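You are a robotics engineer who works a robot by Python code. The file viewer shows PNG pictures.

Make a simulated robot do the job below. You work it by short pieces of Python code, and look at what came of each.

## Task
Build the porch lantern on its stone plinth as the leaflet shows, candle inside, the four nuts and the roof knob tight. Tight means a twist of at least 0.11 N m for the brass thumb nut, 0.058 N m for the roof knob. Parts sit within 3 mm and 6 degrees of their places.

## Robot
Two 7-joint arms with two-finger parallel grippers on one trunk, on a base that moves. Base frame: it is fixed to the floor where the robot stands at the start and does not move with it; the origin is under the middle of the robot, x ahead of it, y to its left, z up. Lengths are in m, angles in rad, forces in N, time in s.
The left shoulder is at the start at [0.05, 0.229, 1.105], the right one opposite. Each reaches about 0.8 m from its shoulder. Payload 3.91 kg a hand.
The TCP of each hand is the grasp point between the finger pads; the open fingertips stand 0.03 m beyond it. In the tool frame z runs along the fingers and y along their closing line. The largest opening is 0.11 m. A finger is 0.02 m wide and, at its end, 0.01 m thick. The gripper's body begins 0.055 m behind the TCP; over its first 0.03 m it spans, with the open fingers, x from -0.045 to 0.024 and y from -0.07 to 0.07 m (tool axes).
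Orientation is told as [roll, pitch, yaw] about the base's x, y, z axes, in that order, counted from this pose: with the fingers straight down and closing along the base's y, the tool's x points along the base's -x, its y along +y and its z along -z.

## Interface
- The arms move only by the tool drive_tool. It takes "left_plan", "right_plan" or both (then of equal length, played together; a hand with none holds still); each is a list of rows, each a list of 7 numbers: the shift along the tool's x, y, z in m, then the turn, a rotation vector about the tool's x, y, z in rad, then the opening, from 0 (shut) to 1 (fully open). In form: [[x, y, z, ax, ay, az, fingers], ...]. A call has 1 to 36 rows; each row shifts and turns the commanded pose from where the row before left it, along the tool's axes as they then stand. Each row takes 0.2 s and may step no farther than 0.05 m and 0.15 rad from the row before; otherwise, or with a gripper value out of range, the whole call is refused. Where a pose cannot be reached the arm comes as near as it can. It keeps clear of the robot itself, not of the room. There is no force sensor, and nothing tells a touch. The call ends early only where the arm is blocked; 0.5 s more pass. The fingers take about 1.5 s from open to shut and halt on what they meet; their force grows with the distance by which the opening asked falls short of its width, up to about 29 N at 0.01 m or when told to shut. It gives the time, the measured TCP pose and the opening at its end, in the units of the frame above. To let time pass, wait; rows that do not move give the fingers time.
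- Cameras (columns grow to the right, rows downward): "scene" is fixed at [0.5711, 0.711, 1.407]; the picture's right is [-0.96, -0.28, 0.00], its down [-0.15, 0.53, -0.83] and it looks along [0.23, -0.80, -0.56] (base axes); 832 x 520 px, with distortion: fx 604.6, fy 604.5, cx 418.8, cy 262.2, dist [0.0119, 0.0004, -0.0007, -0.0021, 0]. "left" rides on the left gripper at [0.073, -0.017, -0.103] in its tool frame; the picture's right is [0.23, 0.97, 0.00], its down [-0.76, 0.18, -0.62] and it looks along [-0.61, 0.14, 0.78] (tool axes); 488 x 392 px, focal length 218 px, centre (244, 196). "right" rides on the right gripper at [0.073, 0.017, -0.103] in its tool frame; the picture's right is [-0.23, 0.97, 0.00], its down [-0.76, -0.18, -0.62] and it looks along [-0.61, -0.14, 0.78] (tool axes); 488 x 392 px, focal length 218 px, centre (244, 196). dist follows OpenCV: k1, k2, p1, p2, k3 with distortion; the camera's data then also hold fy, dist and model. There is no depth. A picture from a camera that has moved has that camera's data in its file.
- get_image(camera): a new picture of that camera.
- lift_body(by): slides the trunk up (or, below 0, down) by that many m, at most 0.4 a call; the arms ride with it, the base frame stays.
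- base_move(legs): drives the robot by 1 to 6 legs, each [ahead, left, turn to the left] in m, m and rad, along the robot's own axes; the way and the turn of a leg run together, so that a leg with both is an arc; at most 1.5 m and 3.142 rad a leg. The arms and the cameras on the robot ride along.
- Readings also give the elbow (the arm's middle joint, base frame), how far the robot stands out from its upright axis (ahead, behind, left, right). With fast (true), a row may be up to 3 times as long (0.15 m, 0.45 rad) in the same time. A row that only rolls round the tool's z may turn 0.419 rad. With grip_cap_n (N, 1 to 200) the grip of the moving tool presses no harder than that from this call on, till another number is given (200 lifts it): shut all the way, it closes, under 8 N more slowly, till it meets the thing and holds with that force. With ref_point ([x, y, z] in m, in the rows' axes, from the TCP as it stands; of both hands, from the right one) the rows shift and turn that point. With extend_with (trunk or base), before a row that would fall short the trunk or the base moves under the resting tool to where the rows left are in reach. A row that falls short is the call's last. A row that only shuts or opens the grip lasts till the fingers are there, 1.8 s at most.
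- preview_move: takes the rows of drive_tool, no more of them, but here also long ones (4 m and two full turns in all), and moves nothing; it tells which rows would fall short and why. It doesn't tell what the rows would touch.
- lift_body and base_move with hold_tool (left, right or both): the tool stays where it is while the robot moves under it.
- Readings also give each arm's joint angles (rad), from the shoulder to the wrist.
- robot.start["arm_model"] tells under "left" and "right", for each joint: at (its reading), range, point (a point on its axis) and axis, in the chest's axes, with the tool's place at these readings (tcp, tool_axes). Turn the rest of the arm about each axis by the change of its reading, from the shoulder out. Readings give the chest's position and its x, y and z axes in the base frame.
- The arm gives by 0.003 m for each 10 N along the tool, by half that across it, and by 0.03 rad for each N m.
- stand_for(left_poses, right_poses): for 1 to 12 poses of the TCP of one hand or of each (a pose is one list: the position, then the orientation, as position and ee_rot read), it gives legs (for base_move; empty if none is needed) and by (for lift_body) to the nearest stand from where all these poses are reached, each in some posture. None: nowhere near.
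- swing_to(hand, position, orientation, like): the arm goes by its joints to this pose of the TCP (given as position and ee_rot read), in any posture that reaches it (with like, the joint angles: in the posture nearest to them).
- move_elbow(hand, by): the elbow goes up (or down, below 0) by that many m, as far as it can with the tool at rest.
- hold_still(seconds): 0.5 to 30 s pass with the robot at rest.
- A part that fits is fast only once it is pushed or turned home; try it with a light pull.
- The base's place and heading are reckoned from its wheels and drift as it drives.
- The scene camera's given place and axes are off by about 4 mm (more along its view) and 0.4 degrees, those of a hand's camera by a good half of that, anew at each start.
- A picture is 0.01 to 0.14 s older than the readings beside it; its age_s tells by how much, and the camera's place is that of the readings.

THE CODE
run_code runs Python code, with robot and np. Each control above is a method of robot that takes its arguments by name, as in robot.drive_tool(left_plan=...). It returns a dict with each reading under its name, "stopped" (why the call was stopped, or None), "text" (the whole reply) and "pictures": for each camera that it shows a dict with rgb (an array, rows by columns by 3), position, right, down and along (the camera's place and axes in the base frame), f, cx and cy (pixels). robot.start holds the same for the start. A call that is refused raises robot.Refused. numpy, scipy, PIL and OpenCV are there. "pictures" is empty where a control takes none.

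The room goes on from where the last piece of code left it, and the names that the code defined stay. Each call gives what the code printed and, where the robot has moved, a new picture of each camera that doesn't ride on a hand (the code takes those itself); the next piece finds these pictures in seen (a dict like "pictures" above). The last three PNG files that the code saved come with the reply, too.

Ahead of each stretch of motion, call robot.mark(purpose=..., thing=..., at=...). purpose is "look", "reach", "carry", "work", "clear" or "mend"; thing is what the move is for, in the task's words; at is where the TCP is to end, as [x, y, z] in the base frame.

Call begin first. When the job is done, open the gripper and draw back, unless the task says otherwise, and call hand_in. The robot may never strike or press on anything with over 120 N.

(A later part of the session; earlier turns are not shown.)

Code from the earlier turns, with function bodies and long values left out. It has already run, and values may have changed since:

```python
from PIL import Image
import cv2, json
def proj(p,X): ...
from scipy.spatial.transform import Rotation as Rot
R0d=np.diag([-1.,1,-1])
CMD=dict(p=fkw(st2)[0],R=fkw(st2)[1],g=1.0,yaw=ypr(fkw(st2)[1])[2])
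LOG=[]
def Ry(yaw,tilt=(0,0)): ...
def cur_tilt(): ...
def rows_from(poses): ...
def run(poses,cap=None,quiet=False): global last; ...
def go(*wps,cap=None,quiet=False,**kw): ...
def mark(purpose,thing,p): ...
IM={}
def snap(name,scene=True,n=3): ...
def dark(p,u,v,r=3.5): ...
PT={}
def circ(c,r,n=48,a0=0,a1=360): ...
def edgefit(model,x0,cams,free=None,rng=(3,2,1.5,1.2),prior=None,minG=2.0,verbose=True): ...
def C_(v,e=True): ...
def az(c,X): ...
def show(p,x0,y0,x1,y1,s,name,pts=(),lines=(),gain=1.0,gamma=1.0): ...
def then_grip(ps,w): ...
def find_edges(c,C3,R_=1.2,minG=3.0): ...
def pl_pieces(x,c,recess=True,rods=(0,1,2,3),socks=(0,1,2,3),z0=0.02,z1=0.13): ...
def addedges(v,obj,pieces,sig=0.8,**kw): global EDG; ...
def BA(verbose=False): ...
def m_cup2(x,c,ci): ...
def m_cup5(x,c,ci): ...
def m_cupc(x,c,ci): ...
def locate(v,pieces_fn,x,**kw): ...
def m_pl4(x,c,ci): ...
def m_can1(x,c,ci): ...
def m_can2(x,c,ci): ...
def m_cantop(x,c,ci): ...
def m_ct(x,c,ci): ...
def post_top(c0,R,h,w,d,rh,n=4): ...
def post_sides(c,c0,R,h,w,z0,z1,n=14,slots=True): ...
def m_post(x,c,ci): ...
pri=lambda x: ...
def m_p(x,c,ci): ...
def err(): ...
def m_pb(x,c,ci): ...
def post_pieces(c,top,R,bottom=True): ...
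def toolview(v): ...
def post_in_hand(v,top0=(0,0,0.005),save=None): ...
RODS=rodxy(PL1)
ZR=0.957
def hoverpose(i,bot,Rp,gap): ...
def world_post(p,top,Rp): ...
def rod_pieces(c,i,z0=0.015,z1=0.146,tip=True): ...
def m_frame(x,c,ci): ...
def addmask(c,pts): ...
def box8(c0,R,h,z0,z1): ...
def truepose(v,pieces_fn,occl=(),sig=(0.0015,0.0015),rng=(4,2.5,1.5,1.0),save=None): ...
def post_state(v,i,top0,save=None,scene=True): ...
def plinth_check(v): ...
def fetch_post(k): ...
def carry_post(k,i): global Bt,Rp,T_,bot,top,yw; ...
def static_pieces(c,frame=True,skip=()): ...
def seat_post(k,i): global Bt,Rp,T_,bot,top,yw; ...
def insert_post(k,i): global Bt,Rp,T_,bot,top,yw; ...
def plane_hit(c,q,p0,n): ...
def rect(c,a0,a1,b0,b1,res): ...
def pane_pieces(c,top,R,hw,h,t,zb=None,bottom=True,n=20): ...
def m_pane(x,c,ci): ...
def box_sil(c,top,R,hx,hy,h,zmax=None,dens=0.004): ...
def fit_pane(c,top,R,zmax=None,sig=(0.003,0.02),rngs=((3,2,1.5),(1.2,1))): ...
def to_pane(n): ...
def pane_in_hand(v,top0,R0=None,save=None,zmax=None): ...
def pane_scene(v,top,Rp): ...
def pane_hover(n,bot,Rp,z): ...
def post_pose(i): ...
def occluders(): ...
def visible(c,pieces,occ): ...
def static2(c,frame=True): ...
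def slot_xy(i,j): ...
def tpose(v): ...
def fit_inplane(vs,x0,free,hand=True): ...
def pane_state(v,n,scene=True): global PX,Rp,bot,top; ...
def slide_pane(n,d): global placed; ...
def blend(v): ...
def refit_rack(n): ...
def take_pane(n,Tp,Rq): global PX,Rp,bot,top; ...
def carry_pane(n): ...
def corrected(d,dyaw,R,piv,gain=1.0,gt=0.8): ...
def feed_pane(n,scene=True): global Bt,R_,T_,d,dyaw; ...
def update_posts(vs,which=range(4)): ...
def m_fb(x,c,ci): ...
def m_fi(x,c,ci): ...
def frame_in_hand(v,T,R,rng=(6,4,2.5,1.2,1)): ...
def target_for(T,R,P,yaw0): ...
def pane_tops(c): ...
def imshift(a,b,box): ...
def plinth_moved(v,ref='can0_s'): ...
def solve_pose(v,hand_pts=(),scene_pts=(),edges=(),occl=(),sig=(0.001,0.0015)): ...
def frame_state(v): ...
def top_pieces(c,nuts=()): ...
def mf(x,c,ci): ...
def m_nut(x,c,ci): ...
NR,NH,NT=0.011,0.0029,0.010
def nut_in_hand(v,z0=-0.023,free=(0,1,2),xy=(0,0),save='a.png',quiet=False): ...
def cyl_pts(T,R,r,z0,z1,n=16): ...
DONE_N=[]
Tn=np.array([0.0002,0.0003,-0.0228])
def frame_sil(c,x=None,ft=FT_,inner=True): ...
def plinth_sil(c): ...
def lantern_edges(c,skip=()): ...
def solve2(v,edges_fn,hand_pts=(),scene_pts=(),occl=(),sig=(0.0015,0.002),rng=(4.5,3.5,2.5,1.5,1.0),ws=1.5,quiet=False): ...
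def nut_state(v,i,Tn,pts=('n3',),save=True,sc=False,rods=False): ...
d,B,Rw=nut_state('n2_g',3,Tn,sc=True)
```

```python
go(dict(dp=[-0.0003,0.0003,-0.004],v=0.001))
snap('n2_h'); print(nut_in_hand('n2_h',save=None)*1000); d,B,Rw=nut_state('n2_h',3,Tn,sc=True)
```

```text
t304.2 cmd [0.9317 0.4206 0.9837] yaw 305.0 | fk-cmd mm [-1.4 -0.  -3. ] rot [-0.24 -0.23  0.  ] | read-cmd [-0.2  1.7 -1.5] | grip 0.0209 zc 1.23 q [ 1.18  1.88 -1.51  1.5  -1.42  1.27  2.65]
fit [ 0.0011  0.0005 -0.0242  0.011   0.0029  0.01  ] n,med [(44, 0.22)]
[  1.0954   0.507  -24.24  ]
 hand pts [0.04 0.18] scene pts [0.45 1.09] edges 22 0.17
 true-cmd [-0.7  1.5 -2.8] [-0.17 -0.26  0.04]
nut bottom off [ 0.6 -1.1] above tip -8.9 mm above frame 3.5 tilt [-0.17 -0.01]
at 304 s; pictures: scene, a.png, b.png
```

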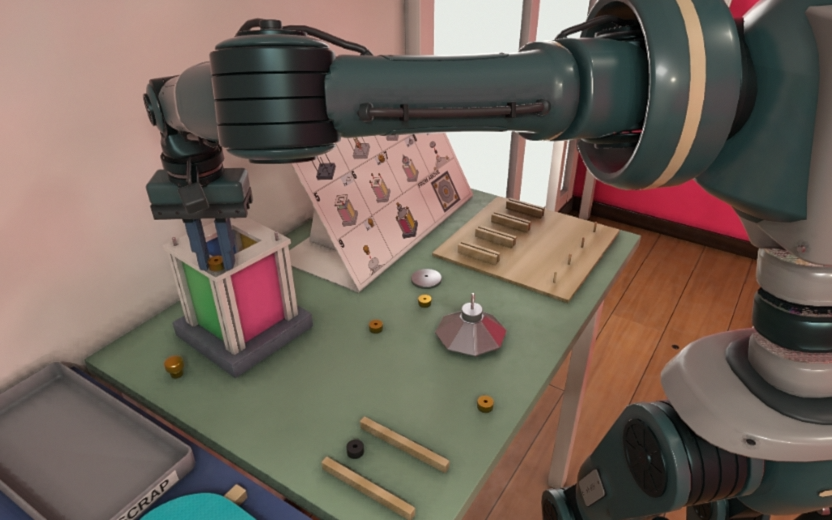

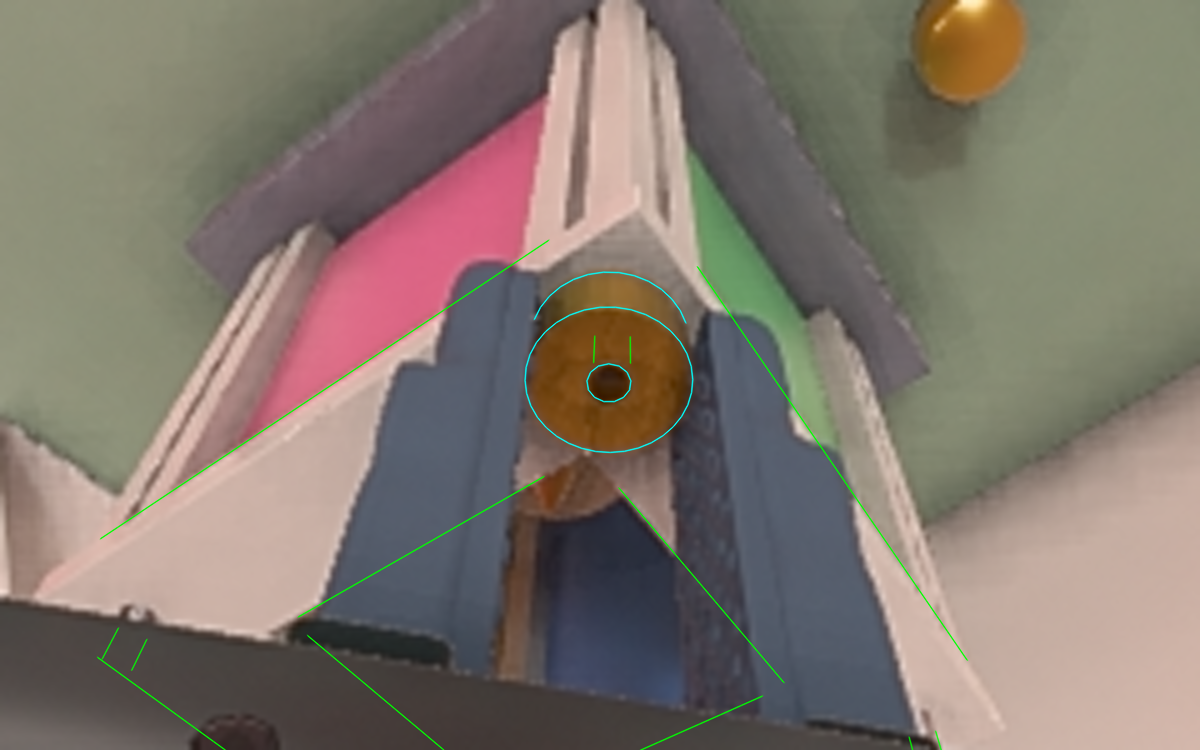

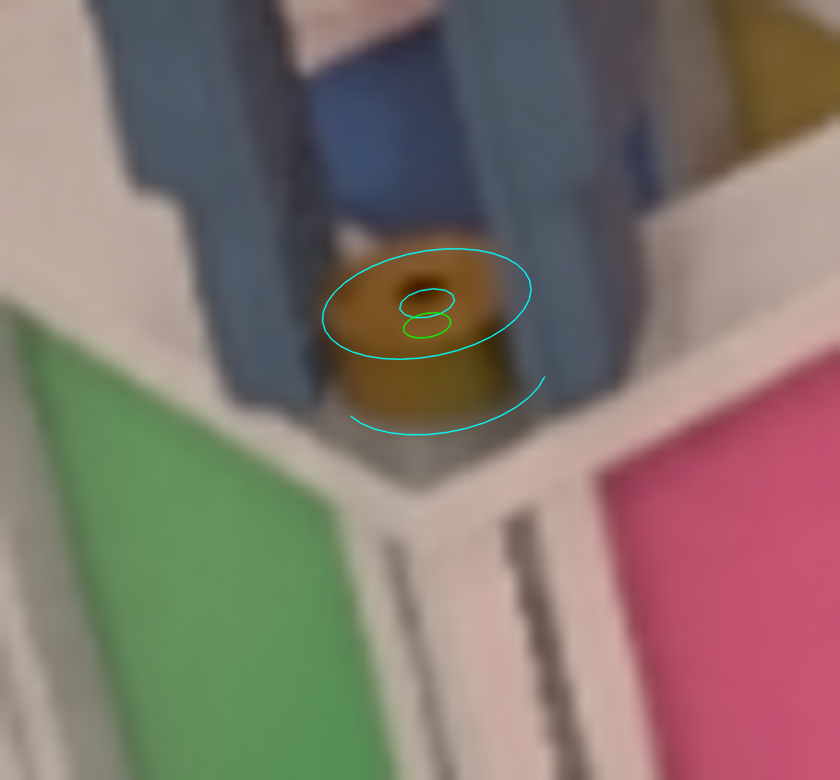

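```python
def nut_z_scene(v,i,z0):
    cs=C_(v+'_s'); X=np.r_[RODS[i][:2],z0]; q=np.array(dark(cs,*proj(cs,X),2.6))
    zs=np.linspace(z0-0.01,z0+0.01,201); Q=proj(cs,np.c_[np.tile(RODS[i][:2],(201,1)),zs]); j=np.linalg.norm(Q-q,axis=1).argmin()
    return q,zs[j],Q[j]-q
for v,z0 in(('n2_f',0.9685),('n2_g',0.963),('n2_h',0.960)):
    q,z,r=nut_z_scene(v,3,z0); print(v,np.round(q,2),'nut top %.4f'%z,np.round(r,2),'cmd z',IM[v]['cmd']['p'][2],'diff %.1f'%((IM[v]['cmd']['p'][2]-z)*1000))
for a,b in(('n2_e','n2_f'),('n2_f','n2_g'),('n2_g','n2_h')):
    for box in((232,122,264,142),(160,160,200,185),(228,150,256,178)):
        try: print(a,b,box,np.round(imshift(IM[a],IM[b],box),2))
        except Exception as e: print(e)
```

```text
n2_f [214.28 254.19] nut top 0.9692 [-0.08  0.04] cmd z 0.9927199571242714 diff 23.5
n2_g [215.13 257.74] nut top 0.9637 [-0.14  0.01] cmd z 0.9877199571242714 diff 24.0
n2_h [215.67 259.68] nut top 0.9606 [-0.23  0.03] cmd z 0.9837199571242714 diff 23.1
n2_e n2_f (232, 122, 264, 142) [ 1.95 -1.54]
n2_e n2_f (160, 160, 200, 185) [ 0.46 -0.71]
n2_e n2_f (228, 150, 256, 178) [-0.05  0.  ]
n2_f n2_g (232, 122, 264, 142) [0.24 2.55]
n2_f n2_g (160, 160, 200, 185) [-0.51  2.22]
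n2_f n2_g (228, 150, 256, 178) [-0.04  0.09]
n2_g n2_h (232, 122, 264, 142) [0.23 2.39]
n2_g n2_h (160, 160, 200, 185) [-0.47  2.25]
n2_g n2_h (228, 150, 256, 178) [-0.03  0.21]
at 304 s; pictures: none, as the robot has not moved
```

```python
CC=np.array([-0.00055,0.00116]); AA=np.array([-0.00127,0.0])
def R2(y): y=np.radians(y); return np.array([[np.cos(y),-np.sin(y)],[np.sin(y),np.cos(y)]])
def axis_cmd(xy,yaw,Tn): return np.array(xy[:2])-CC-R2(yaw)@(AA+np.array(Tn[:2]))
def twist_poses(yaw1,dz,xyfun=None,w=0.3,g=None,ease=True):
    y0=CMD['yaw']; p0=CMD['p'].copy(); t=cur_tilt(); n=max(1,int(np.ceil(abs(np.radians(yaw1-y0))/w))+(1 if ease else 0))
    wt=np.ones(n)
    if ease and n>3: wt[0]=0.5; wt[-1]=0.5
    s=np.cumsum(wt)/wt.sum(); out=[]
    for k in s:
        y=y0+(yaw1-y0)*k; p=p0+[0,0,dz*k]
        if xyfun is not None: p[:2]=xyfun(y)+(p0[:2]-xyfun(y0))*(1-min(1,k*3))
        out.append((p,Ry(y,t),CMD['g'] if g is None else min(1,g/0.11),y))
    return out
print(cur_tilt(),axis_cmd(RODS[3],305,Tn),CMD['p'])
mark('work','brass thumb nut',[RODS[3][0],RODS[3][1],0.978])
ps=twist_poses(125,-0.0015,lambda y:axis_cmd(RODS[3],y,Tn))
print(np.round(rows_from(ps)[:3],5))
try: run(ps)
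except robot.Refused as e: print('refused',e)
snap('n2_i'); q,z,r=nut_z_scene('n2_i',3,0.959); print(q,z,r,(CMD['p'][2]-z)*1000)
print(nut_in_hand('n2_i',save=None)*1000); d,B,Rw=nut_state('n2_i',3,Tn,sc=True)
```

```text
[-0.    0.25] [0.9317 0.4209] [0.9317 0.4206 0.9837]
[[ 0.0001 -0.0001  0.0001 -0.      0.      0.1428  0.1273]
 [ 0.0002 -0.0003  0.0001  0.      0.      0.2856  0.1273]
 [ 0.0002 -0.0003  0.0001  0.     -0.      0.2856  0.1273]]
t307.0 cmd [0.931  0.423  0.9822] yaw 125.0 | fk-cmd mm [-1.2 -0.5 -1.9] rot [ 0.07 -0.11  0.05] | read-cmd [-0.2  0.2 -1.2] | grip 0.0207 zc 1.23 q [ 1.27  1.88 -1.58  1.5  -1.46  1.29 -0.49]
[215.6929 260.6732] 0.9591 [-0.0388 -0.0129] 23.119957124271508
fit [-0.0002  0.0001 -0.0223  0.011   0.0029  0.01  ] n,med [(40, 0.17)]
[ -0.18     0.115  -22.2679]
 hand pts [-0.07 -0.05] scene pts [0.1  1.15] edges 67 0.15
 true-cmd [-0.3  0.6 -1.6] [ 0.09 -0.13  0.09]
nut bottom off [-0.6  0.6] above tip -9.2 mm above frame 3.2 tilt [0.09 0.12]
at 307 s; pictures: scene, a.png, b.png
```

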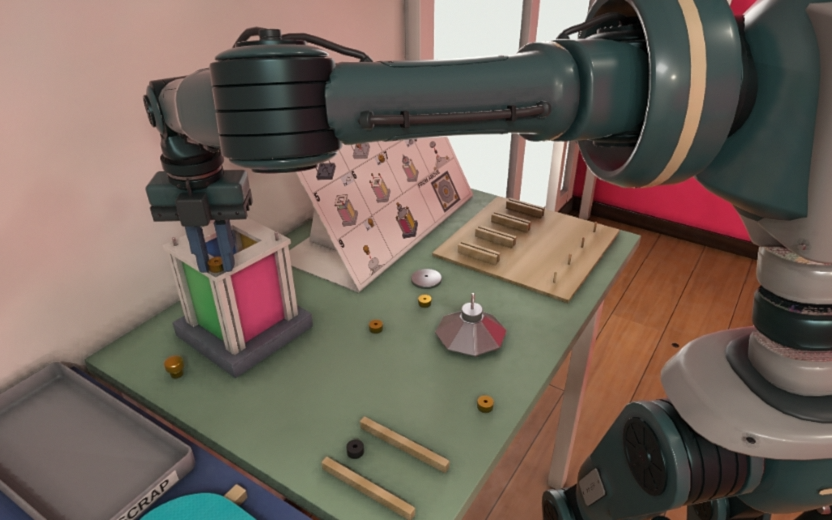

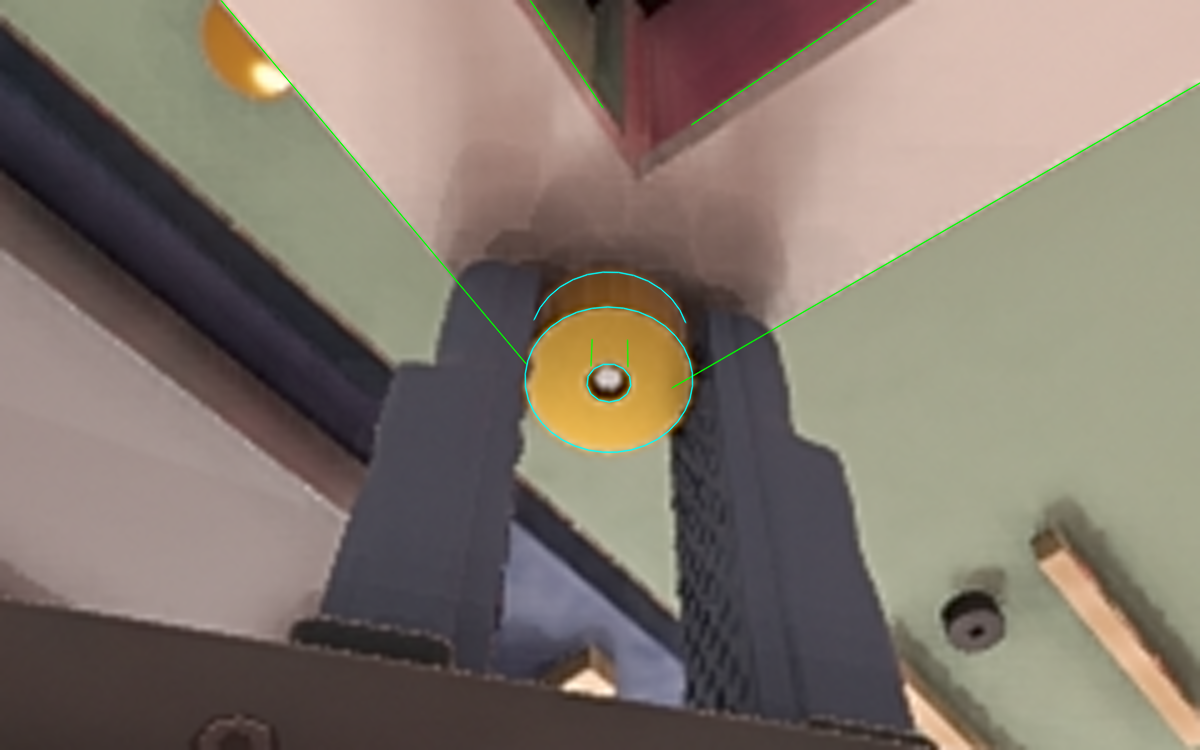

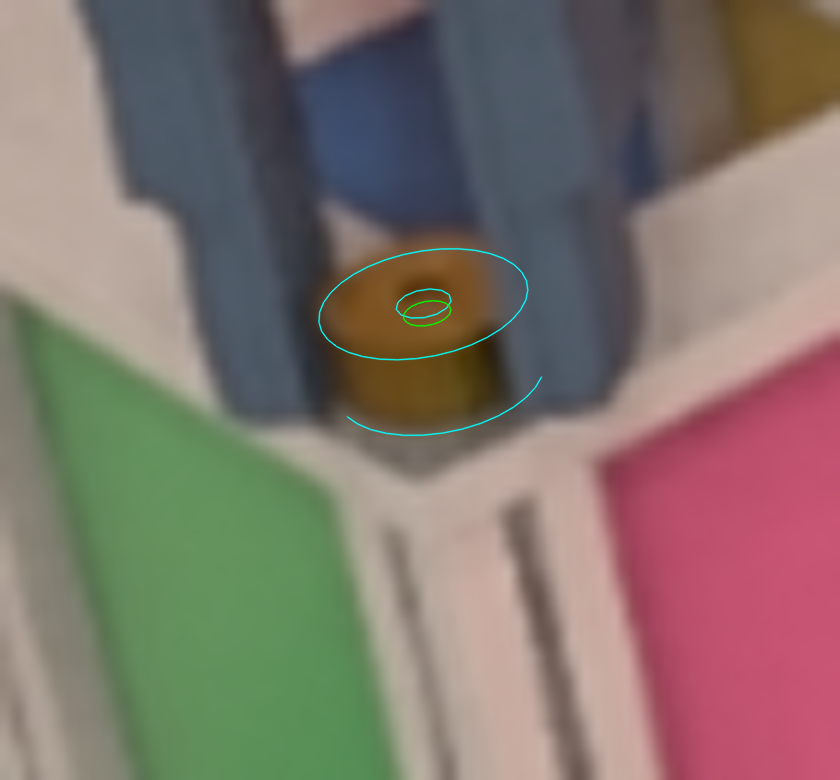

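```python
ps=twist_poses(-10,-0.0011,lambda y:axis_cmd(RODS[3],y,Tn))
run(ps)
snap('n2_j'); q,z,r=nut_z_scene('n2_j',3,0.958); print(q,z,r,(CMD['p'][2]-z)*1000)
print(nut_in_hand('n2_j',save=None)*1000); d,B,Rw=nut_state('n2_j',3,Tn,sc=False)
def nutzoom(vs,name='c.png',s=10):
    out=[show(IM[v],218,138,266,186,s,None,gamma=0.7) for v in vs]; Image.fromarray(np.hstack(out)).save(name)
nutzoom(['n2_h','n2_i','n2_j'])
```

```text
t309.1 cmd [0.9323 0.4215 0.9811] yaw -10.0 | fk-cmd mm [-0.4  0.7 -1.2] rot [ 0.02 -0.33  0.17] | read-cmd [-0.3  0.8 -0.7] | grip 0.0207 zc 1.23 q [ 1.29  1.87 -1.58  1.49 -1.46  1.3  -2.85]
[215.7672 260.3936] 0.9595 [-0.1705  0.0137] 21.61995712427145
fit [ 0.0004  0.0002 -0.0233  0.011   0.0029  0.01  ] n,med [(41, 0.19)]
[  0.3761   0.2489 -23.294 ]
 hand pts [] scene pts [] edges 61 0.09
 true-cmd [-1.2  1.6 -1.1] [ 0.02 -0.15  0.11]
nut bottom off [0.5 0.2] above tip -9.8 mm above frame 2.6 tilt [0.02 0.1 ]
at 309 s; pictures: scene, a.png, b.png, c.png
```

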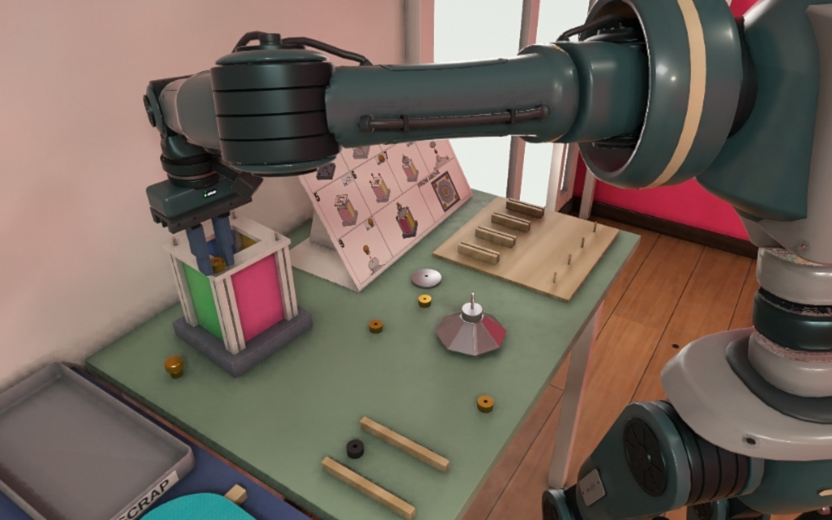

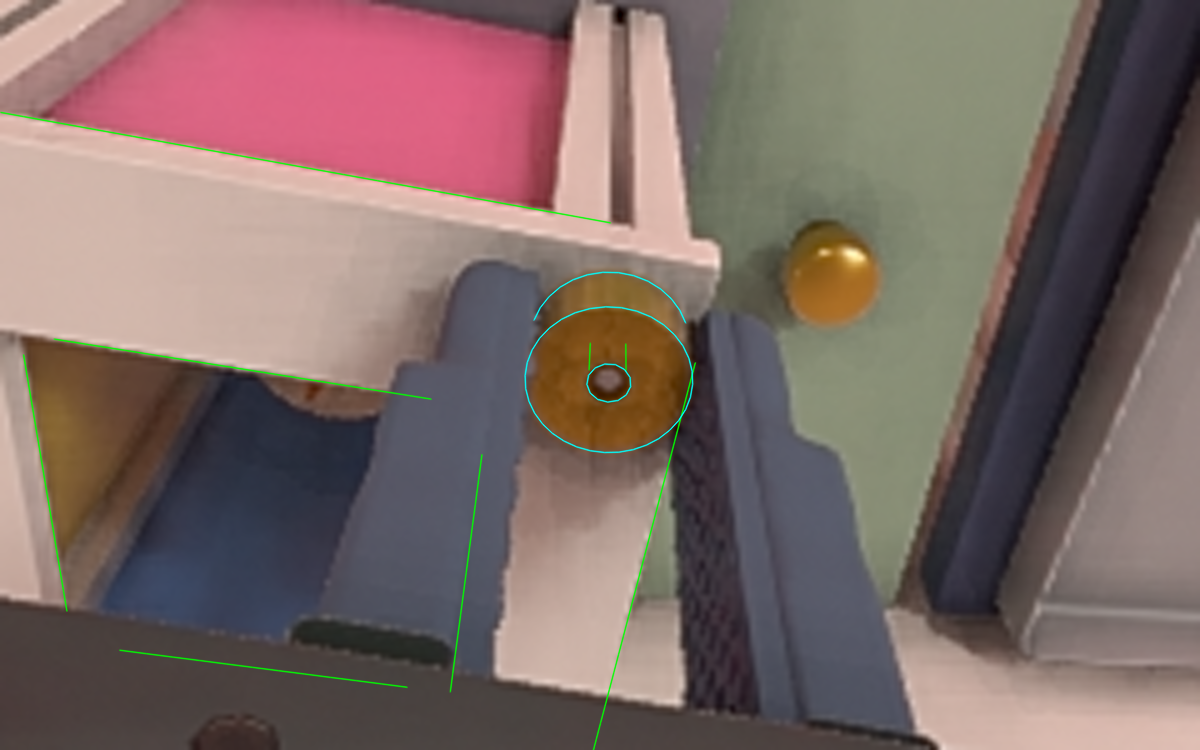

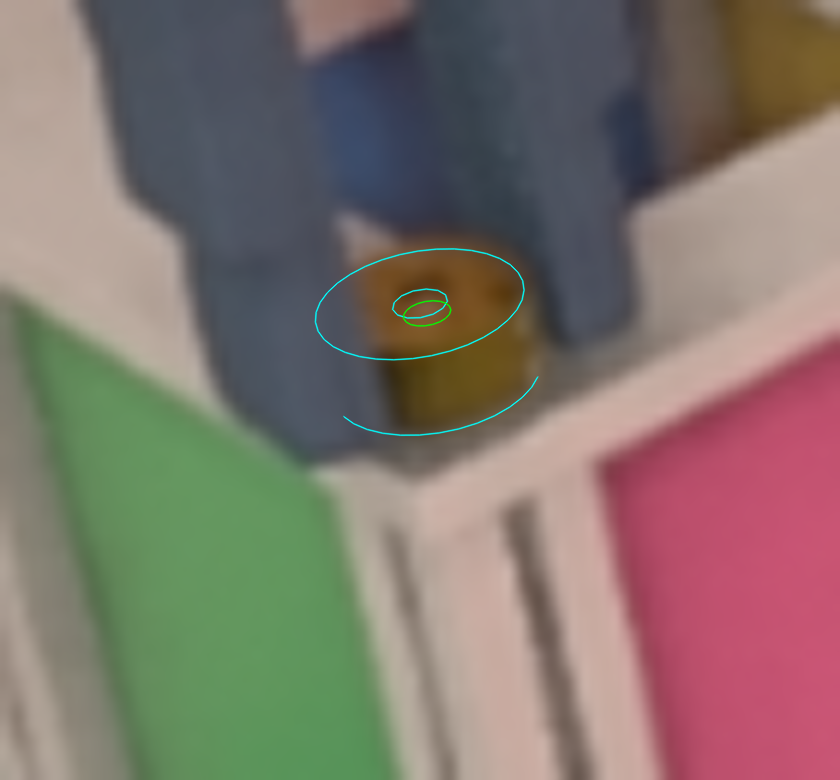

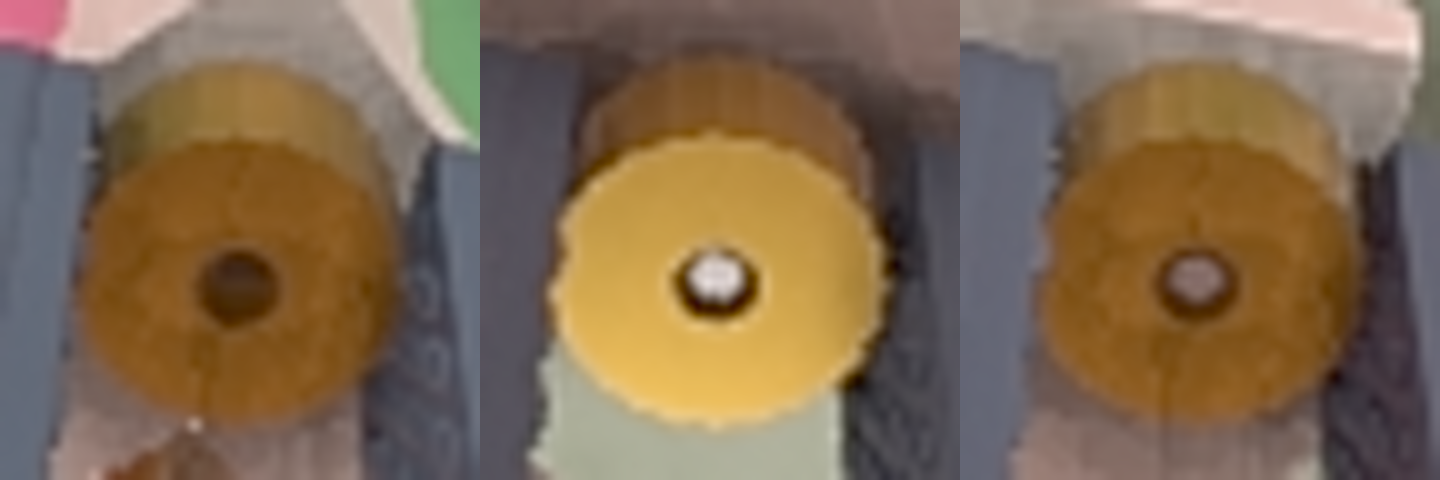

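```python
CC=np.array([-0.0009,0.0013]); AA=np.array([-0.0012,-0.0002])
def roll(p0,p1,y0,y1,g,w,tilt,ease=True):
    n=max(1,int(np.ceil(abs(np.radians(y1-y0))/w))+(1 if ease and abs(y1-y0)>60 else 0)); wt=np.ones(n)
    if ease and abs(y1-y0)>60: wt[0]=0.5; wt[-1]=0.5
    return [(p0+(p1-p0)*k,Ry(y0+(y1-y0)*k,tilt),min(1,g/0.11),y0+(y1-y0)*k) for k in np.cumsum(wt)/wt.sum()]
def rewind(xy,z,yhi,go_=0.032,gc=0.014):
    t=cur_tilt(); p0=CMD['p'].copy(); p1=np.r_[xy,z]
    ps=[(p0,CMD['R'],go_/0.11,CMD['yaw'])]+roll(p0,p1,CMD['yaw'],yhi,go_,0.41,t)
    return then_grip(ps,gc)
def twist(ps,ylo,pitch,w=0.36,gc=None):
    p,R,g,y=ps[-1] if ps else (CMD['p'].copy(),CMD['R'],CMD['g'],CMD['yaw'])
    return ps+roll(p,p-[0,0,pitch*(y-ylo)/360],y,ylo,g*0.11,w,cur_tilt())
def tip_depth(v):
    """offset of the rod's bright tip from the nut's centre, in px of the hand picture"""
    c=toolview(v); T=nut_in_hand(v,save=None,free=(0,1),z0=-0.0228,quiet=True); q=proj(c,T)
    a=IM[v]['rgb'].astype(np.float32); b=a[...,2]-0.15*a[...,0]; s=8; r=4.5
    ys,xs=np.mgrid[-r:r+.01:1/s,-r:r+.01:1/s]; k=cv2.remap(b,(xs+q[0]).astype(np.float32),(ys+q[1]).astype(np.float32),cv2.INTER_CUBIC)
    rr=np.hypot(xs,ys); bg=np.median(k[(rr>3.6)&(rr<4.5)]); w=np.clip((k-bg)/(k[rr<3.5].max()-bg)-0.4,0,0.3)*(rr<4)
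    o=np.array([(w*xs).sum(),(w*ys).sum()])/w.sum(); dz=(proj(c,T+[0,0,0.001])-q)
    print(v,'nut in hand',np.round(T*1000,2),'tip offset px',np.round(o,2),'-> tip above nut top %.2f mm'%(o@dz/(dz@dz)))
for v in('n2_h','n2_i','n2_j'): tip_depth(v)
xy=RODS[3][:2]-CC
ps=twist(rewind(xy,0.9818,312),-10,0.001)
print(len(ps)); run(ps)
snap('n2_k'); tip_depth('n2_k'); d,B,Rw=nut_state('n2_k',3,Tn,sc=False); nutzoom(['n2_i','n2_j','n2_k'])
```

```text
n2_h nut in hand [  0.23   0.3  -22.8 ] tip offset px [-0.54 -1.4 ] -> tip above nut top -1.77 mm
n2_i nut in hand [  0.13   0.19 -22.8 ] tip offset px [ 0.04 -0.85] -> tip above nut top -1.08 mm
n2_j nut in hand [  0.09   0.18 -22.8 ] tip offset px [ 0.07 -0.6 ] -> tip above nut top -0.76 mm
34
t317.1 cmd [0.9317 0.4218 0.9809] yaw -10.0 | fk-cmd mm [-0.3  1.  -2.3] rot [ 0.06 -0.3  -0.34] | read-cmd [-0.8  0.  -0.6] | grip 0.0212 zc 1.23 q [ 1.3   1.87 -1.6   1.49 -1.47  1.29 -2.85]
n2_k nut in hand [  1.26   0.33 -22.8 ] tip offset px [ 0.16 -0.77] -> tip above nut top -0.97 mm
 hand pts [] scene pts [] edges 61 0.1
 true-cmd [-1.5  1.3 -2. ] [ 0.03 -0.12 -0.14]
nut bottom off [-0.4  0.3] above tip -10.8 mm above frame 1.5 tilt [0.03 0.13]
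at 317 s; pictures: scene, a.png, b.png, c.png
```

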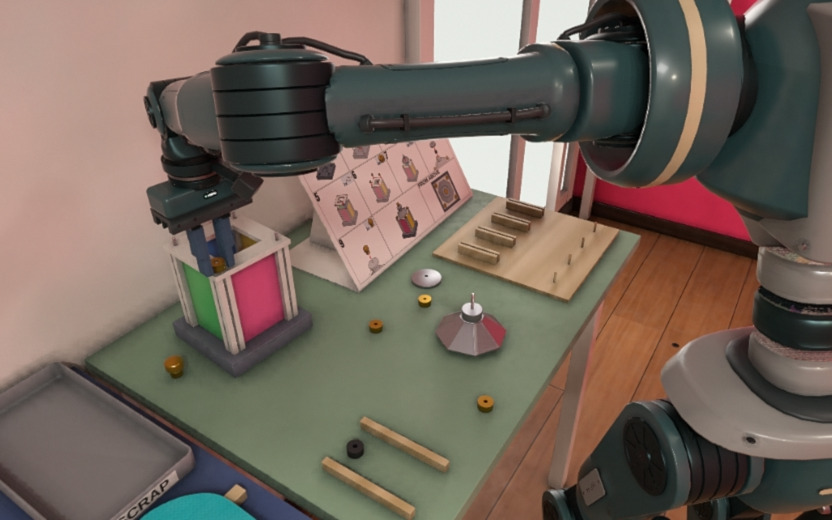

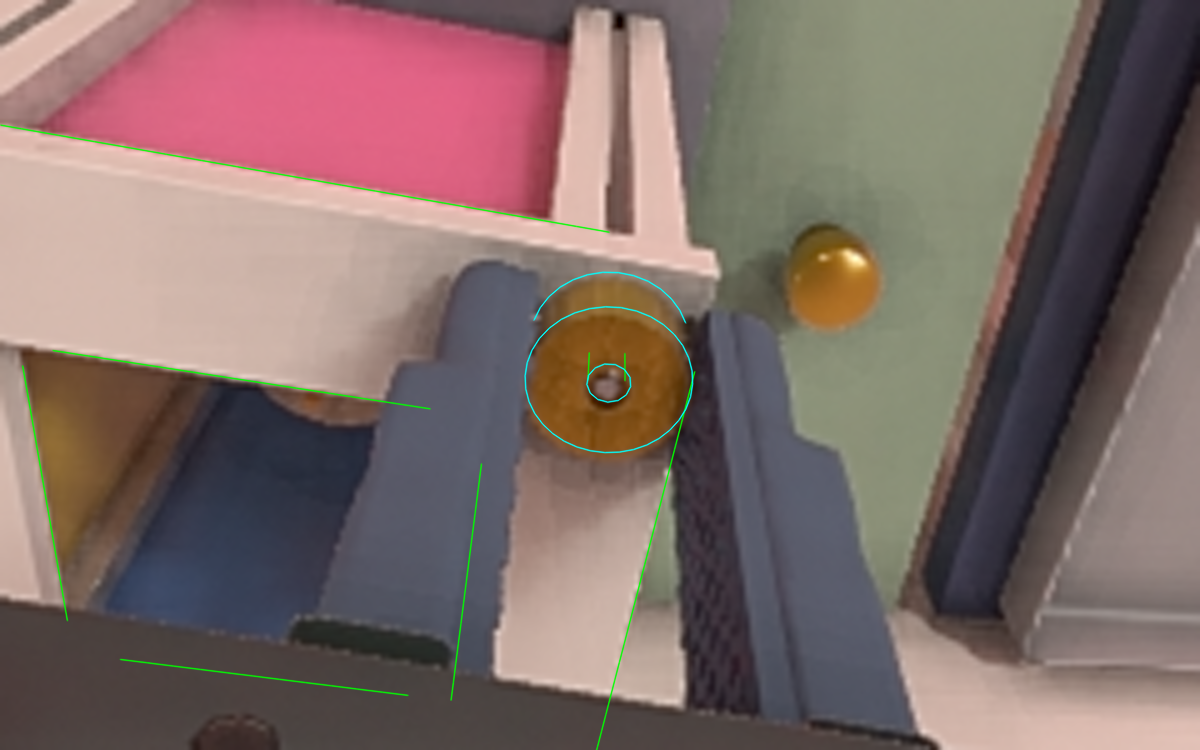

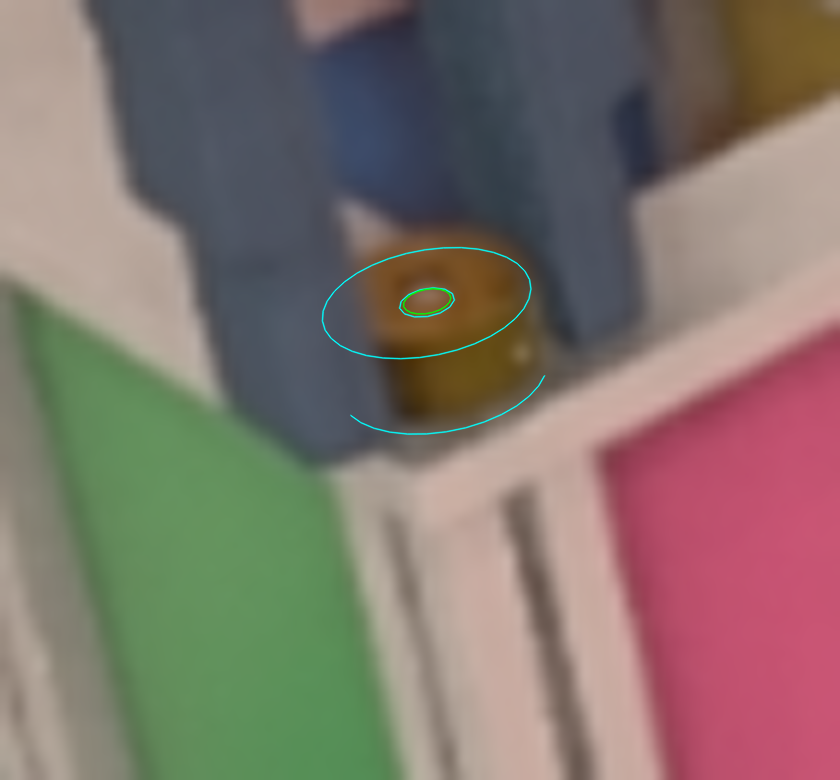

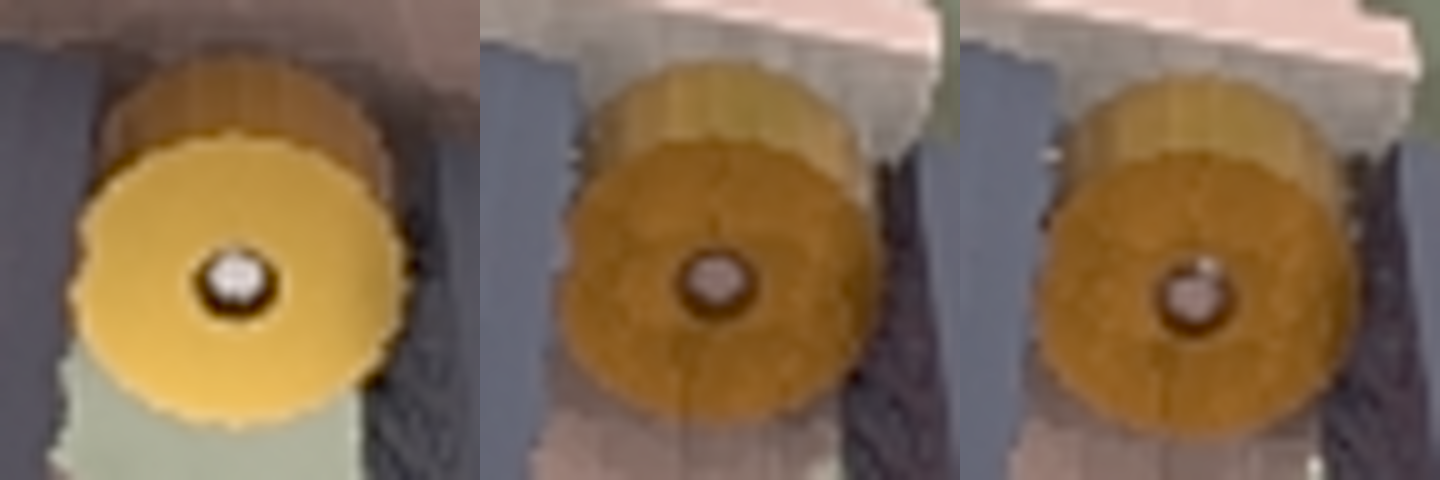

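```python
def nut_height(v,i,pts=('n3',),quiet=False):
    blend(v); tp,Rw=tpose(v); c=C_(v); T=np.r_[RODS[i][:2],0.957]
    occ=[cyl_pts(T,np.eye(3),NR+0.003,0.002,-NT-0.001)]
    hp=[]
    for k in pts:
        q=proj(c,PT[k])
        if 8<q[0]<480 and 8<q[1]<230 and not c['mask'][int(q[1]),int(q[0])]: hp.append((PT[k],3.5))
    fn=lambda c:frame_sil(c)+[circ(np.r_[RODS[j][:2],NZ[j]],NR,24) for j in DONE_N if j!=i]
    tp,Rw=solve2(v,fn,hp,[],occ,quiet=True); c=C_(v)
    x=edgefit(m_nut,np.r_[T,NR,NH,NT],[c],free=[2],rng=(3,2,1.2),verbose=False)
    x=edgefit(m_nut,x,[c],free=[0,1,2],rng=(1.2,1),verbose=False,prior=lambda z:(z[:2]-RODS[i][:2])/0.00005)
    yw=np.degrees(Rot.from_matrix(Rw@R0d@IM[v]['cmd']['R'].T).as_rotvec()[2])
    if not quiet: print(v,'nut top %.2f mm'%(x[2]*1000),'xy',np.round((x[:2]-RODS[i][:2])*1000,2),'hand-nut %.1f'%((tp[2]-x[2])*1000),'yaw true-cmd %.2f'%yw,'tcp true-cmd',np.round((tp-IM[v]['cmd']['p'])*1000,1))
    return x[2],yw
NZ={}
for v in('n2_h','n2_i','n2_j','n2_k'): nut_height(v,3)
run(twist(rewind(xy,0.9810,312),-10,0.001))
snap('n2_l'); nut_height('n2_l',3); nutzoom(['n2_j','n2_k','n2_l'])
```

```text
n2_h nut top 959.24 mm xy [ 0.02 -0.7 ] hand-nut 20.8 yaw true-cmd 0.07 tcp true-cmd [-0.4  1.2 -3.7]
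n2_i nut top 959.02 mm xy [0.   0.03] hand-nut 21.5 yaw true-cmd 0.11 tcp true-cmd [-0.4  0.6 -1.7]
n2_j nut top 957.86 mm xy [0.01 0.04] hand-nut 22.2 yaw true-cmd 0.11 tcp true-cmd [-1.2  1.6 -1.1]
n2_k nut top 957.19 mm xy [0.   0.04] hand-nut 21.8 yaw true-cmd -0.14 tcp true-cmd [-1.5  1.3 -2. ]
t325.1 cmd [0.9317 0.4218 0.9801] yaw -10.0 | fk-cmd mm [-0.5  0.5 -2.4] rot [ 0.03  0.04 -0.28] | read-cmd [-0.9  0.3 -3.3] | grip 0.0211 zc 1.23 q [ 1.32  1.87 -1.62  1.49 -1.47  1.3  -2.85]
n2_l nut top 956.53 mm xy [0.01 0.22] hand-nut 20.7 yaw true-cmd -0.10 tcp true-cmd [-1.7  1.5 -2.8]
at 325 s; pictures: scene, c.png
```

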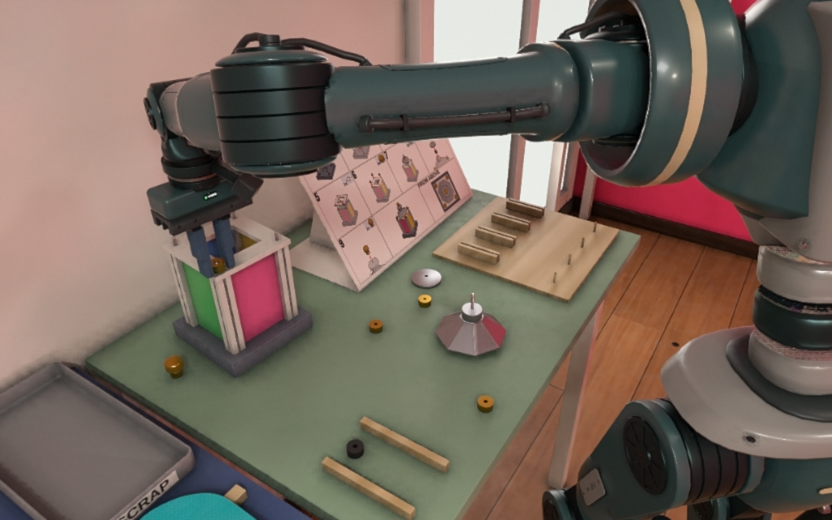

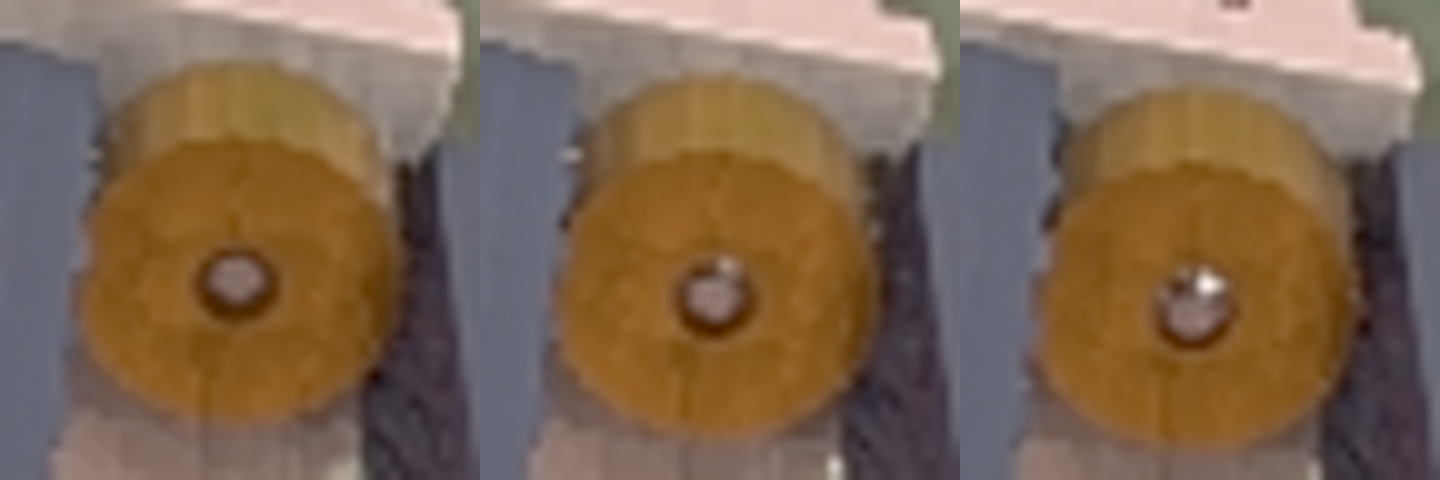

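```python
run(twist(rewind(xy,0.9812,312),-10,0.0008))
snap('n2_m'); z,yw=nut_height('n2_m',3)
if z>0.9554 and yw<0.15:
    run(twist(rewind(xy,0.9806,312),-10,0.0008))
    snap('n2_n'); z,yw=nut_height('n2_n',3); nutzoom(['n2_l','n2_m','n2_n'])
else: nutzoom(['n2_k','n2_l','n2_m'])
```

```text
t333.1 cmd [0.9317 0.4218 0.9805] yaw -10.0 | fk-cmd mm [-0.9  1.2 -2.6] rot [ 0.1  -0.02 -0.2 ] | read-cmd [-1.3  0.4 -3.9] | grip 0.0195 zc 1.23 q [ 1.32  1.87 -1.62  1.49 -1.47  1.3  -2.85]
n2_m nut top 954.87 mm xy [ 0.   -0.39] hand-nut 22.1 yaw true-cmd -0.23 tcp true-cmd [-2.7  0.9 -3.5]
at 333 s; pictures: scene, c.png
```

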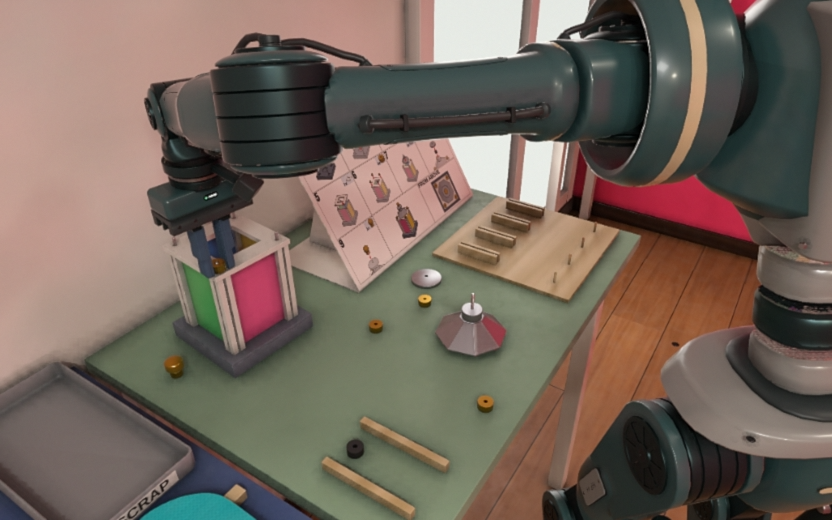

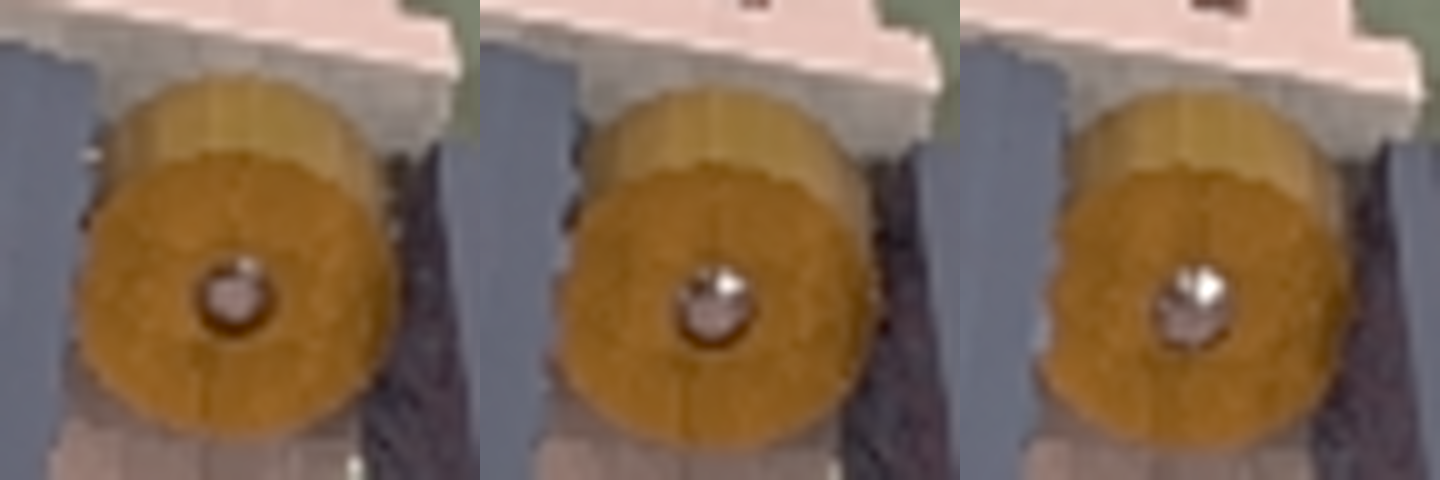

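```python
for a,b in(('n2_k_s','n2_l_s'),('n2_l_s','n2_m_s'),('fr_h_s','n2_m_s')):
    print(a,b,[np.round(imshift(IM[a],IM[b],box),2) for box in((168,312,196,342),(222,352,252,380),(292,304,318,332),(258,222,296,252),(210,272,232,296),(206,256,228,274),(440,315,505,358))])
A=show(IM['n2_l_s'],150,200,330,390,4,None); B_=show(IM['n2_m_s'],150,200,330,390,4,None)
Image.fromarray(np.hstack([A,B_])).save('a.png')
A=show(IM['n2_l'],100,40,380,240,2.6,None); B_=show(IM['n2_m'],100,40,380,240,2.6,None)
Image.fromarray(np.hstack([A,B_])).save('b.png')
for L_ in LOG[-5:]: print(L_['r']['left_grip_width'],L_['r']['left_joint angles'],L_['r']['left_ee_rot'])
```

```text
n2_k_s n2_l_s [array([-0.01,  0.12], dtype=float32), array([-0.02,  0.02], dtype=float32), array([ 0.01, -0.03], dtype=float32), array([-0.01,  0.01], dtype=float32), array([0.04, 0.25], dtype=float32), array([0.23, 0.26], dtype=float32), array([0., 0.], dtype=float32)]
n2_l_s n2_m_s [array([-0.03, -0.14], dtype=float32), array([ 0.05, -0.1 ], dtype=float32), array([-0.01, -0.04], dtype=float32), array([-0.17,  0.05], dtype=float32), array([-0.,  0.], dtype=float32), array([0.11, 0.1 ], dtype=float32), array([0., 0.], dtype=float32)]
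fr_h_s n2_m_s [array([-0.03,  0.1 ], dtype=float32), array([ 0.12, -0.07], dtype=float32), array([-0.03, -0.04], dtype=float32), array([ -7.12, -13.82], dtype=float32), array([1.5 , 6.55], dtype=float32), array([-1.43, -0.95], dtype=float32), array([0.01, 0.  ], dtype=float32)]
0.0207 [1.271, 1.876, -1.576, 1.499, -1.457, 1.29, -0.492] [0.0, -0.002, 1.895]
0.0207 [1.29, 1.873, -1.585, 1.494, -1.464, 1.295, -2.847] [0.0, -0.002, -0.462]
0.0212 [1.302, 1.871, -1.6, 1.494, -1.468, 1.292, -2.854] [-0.001, -0.002, -0.468]
0.0211 [1.321, 1.866, -1.62, 1.489, -1.47, 1.295, -2.854] [0.002, 0.006, -0.467]
0.0195 [1.325, 1.869, -1.623, 1.492, -1.473, 1.295, -2.852] [0.003, 0.004, -0.467]
at 333 s; pictures: a.png, b.png
```

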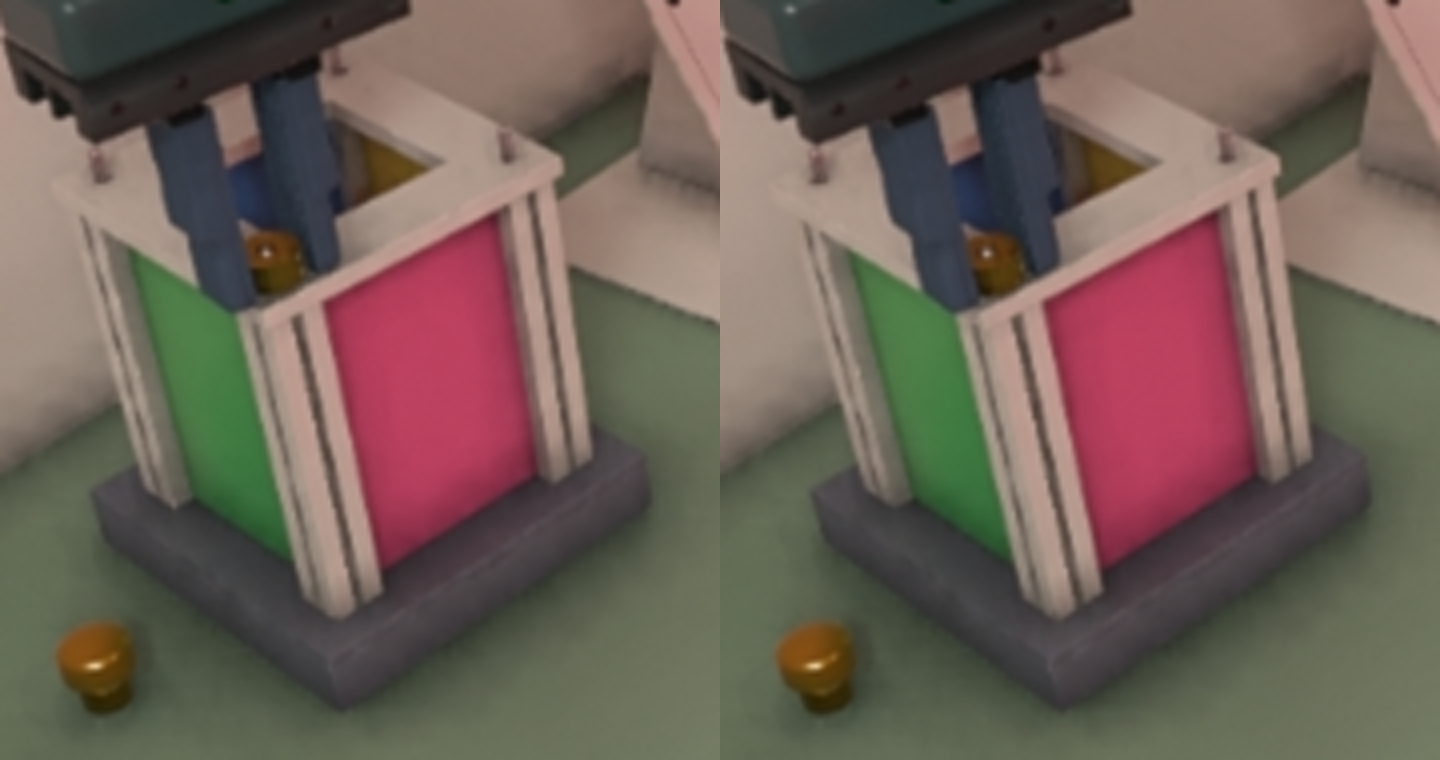

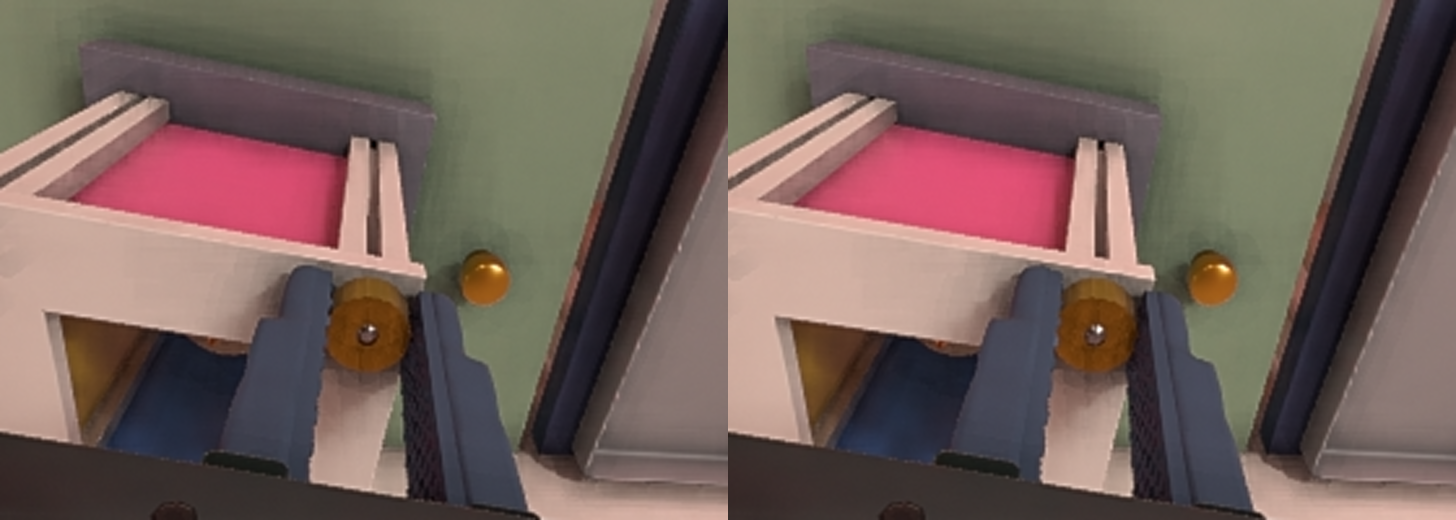

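```python
def knurl(v,T=None,R=NR,h=NT,z0=-0.0228,ks=range(10,50),show_=False):
    c=toolview(v); T=nut_in_hand(v,save=None,free=(0,1),z0=z0,quiet=True) if T is None else T
    a0=az(c,T); img=IM[v]['rgb'].astype(np.float32).sum(2)
    def samp(P): q=proj(c,P); return cv2.remap(img,q[:,0].astype(np.float32)[None],q[:,1].astype(np.float32)[None],cv2.INTER_CUBIC)[0]
    ang=np.radians(np.arange(a0-55,a0+55,0.5)); U=np.c_[np.cos(ang),np.sin(ang),0*ang]
    side=np.mean([samp(T+U*R-[0,0,h*k]) for k in np.linspace(0.25,0.75,9)],0)
    from scipy.ndimage import gaussian_filter1d as gf
    s=side-gf(side,14); w=np.hanning(len(s))**0.5
    F=np.array([(s*w*np.exp(-1j*k*ang)).sum()/w.sum()*2 for k in ks])
    return ang,s,F
import matplotlib
matplotlib.use('Agg')
import matplotlib.pyplot as plt
fig,ax=plt.subplots(2,1,figsize=(12,9))
for j,v in enumerate(['n2_f','n2_g','n2_h','n2_i','n2_j','n2_k','n2_l','n2_m']):
    ang,s,F=knurl(v); ax[0].plot(np.degrees(ang),s+j*25,label=v); ax[1].plot(range(10,50),np.abs(F),label=v)
ax[0].legend(); plt.savefig('a.png')
```

```text
Traceback (most recent call last):
  File "code103", line 11, in <module>
    import matplotlib
ModuleNotFoundError: No module named 'matplotlib'
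at 333 s; pictures: none, as the robot has not moved
```

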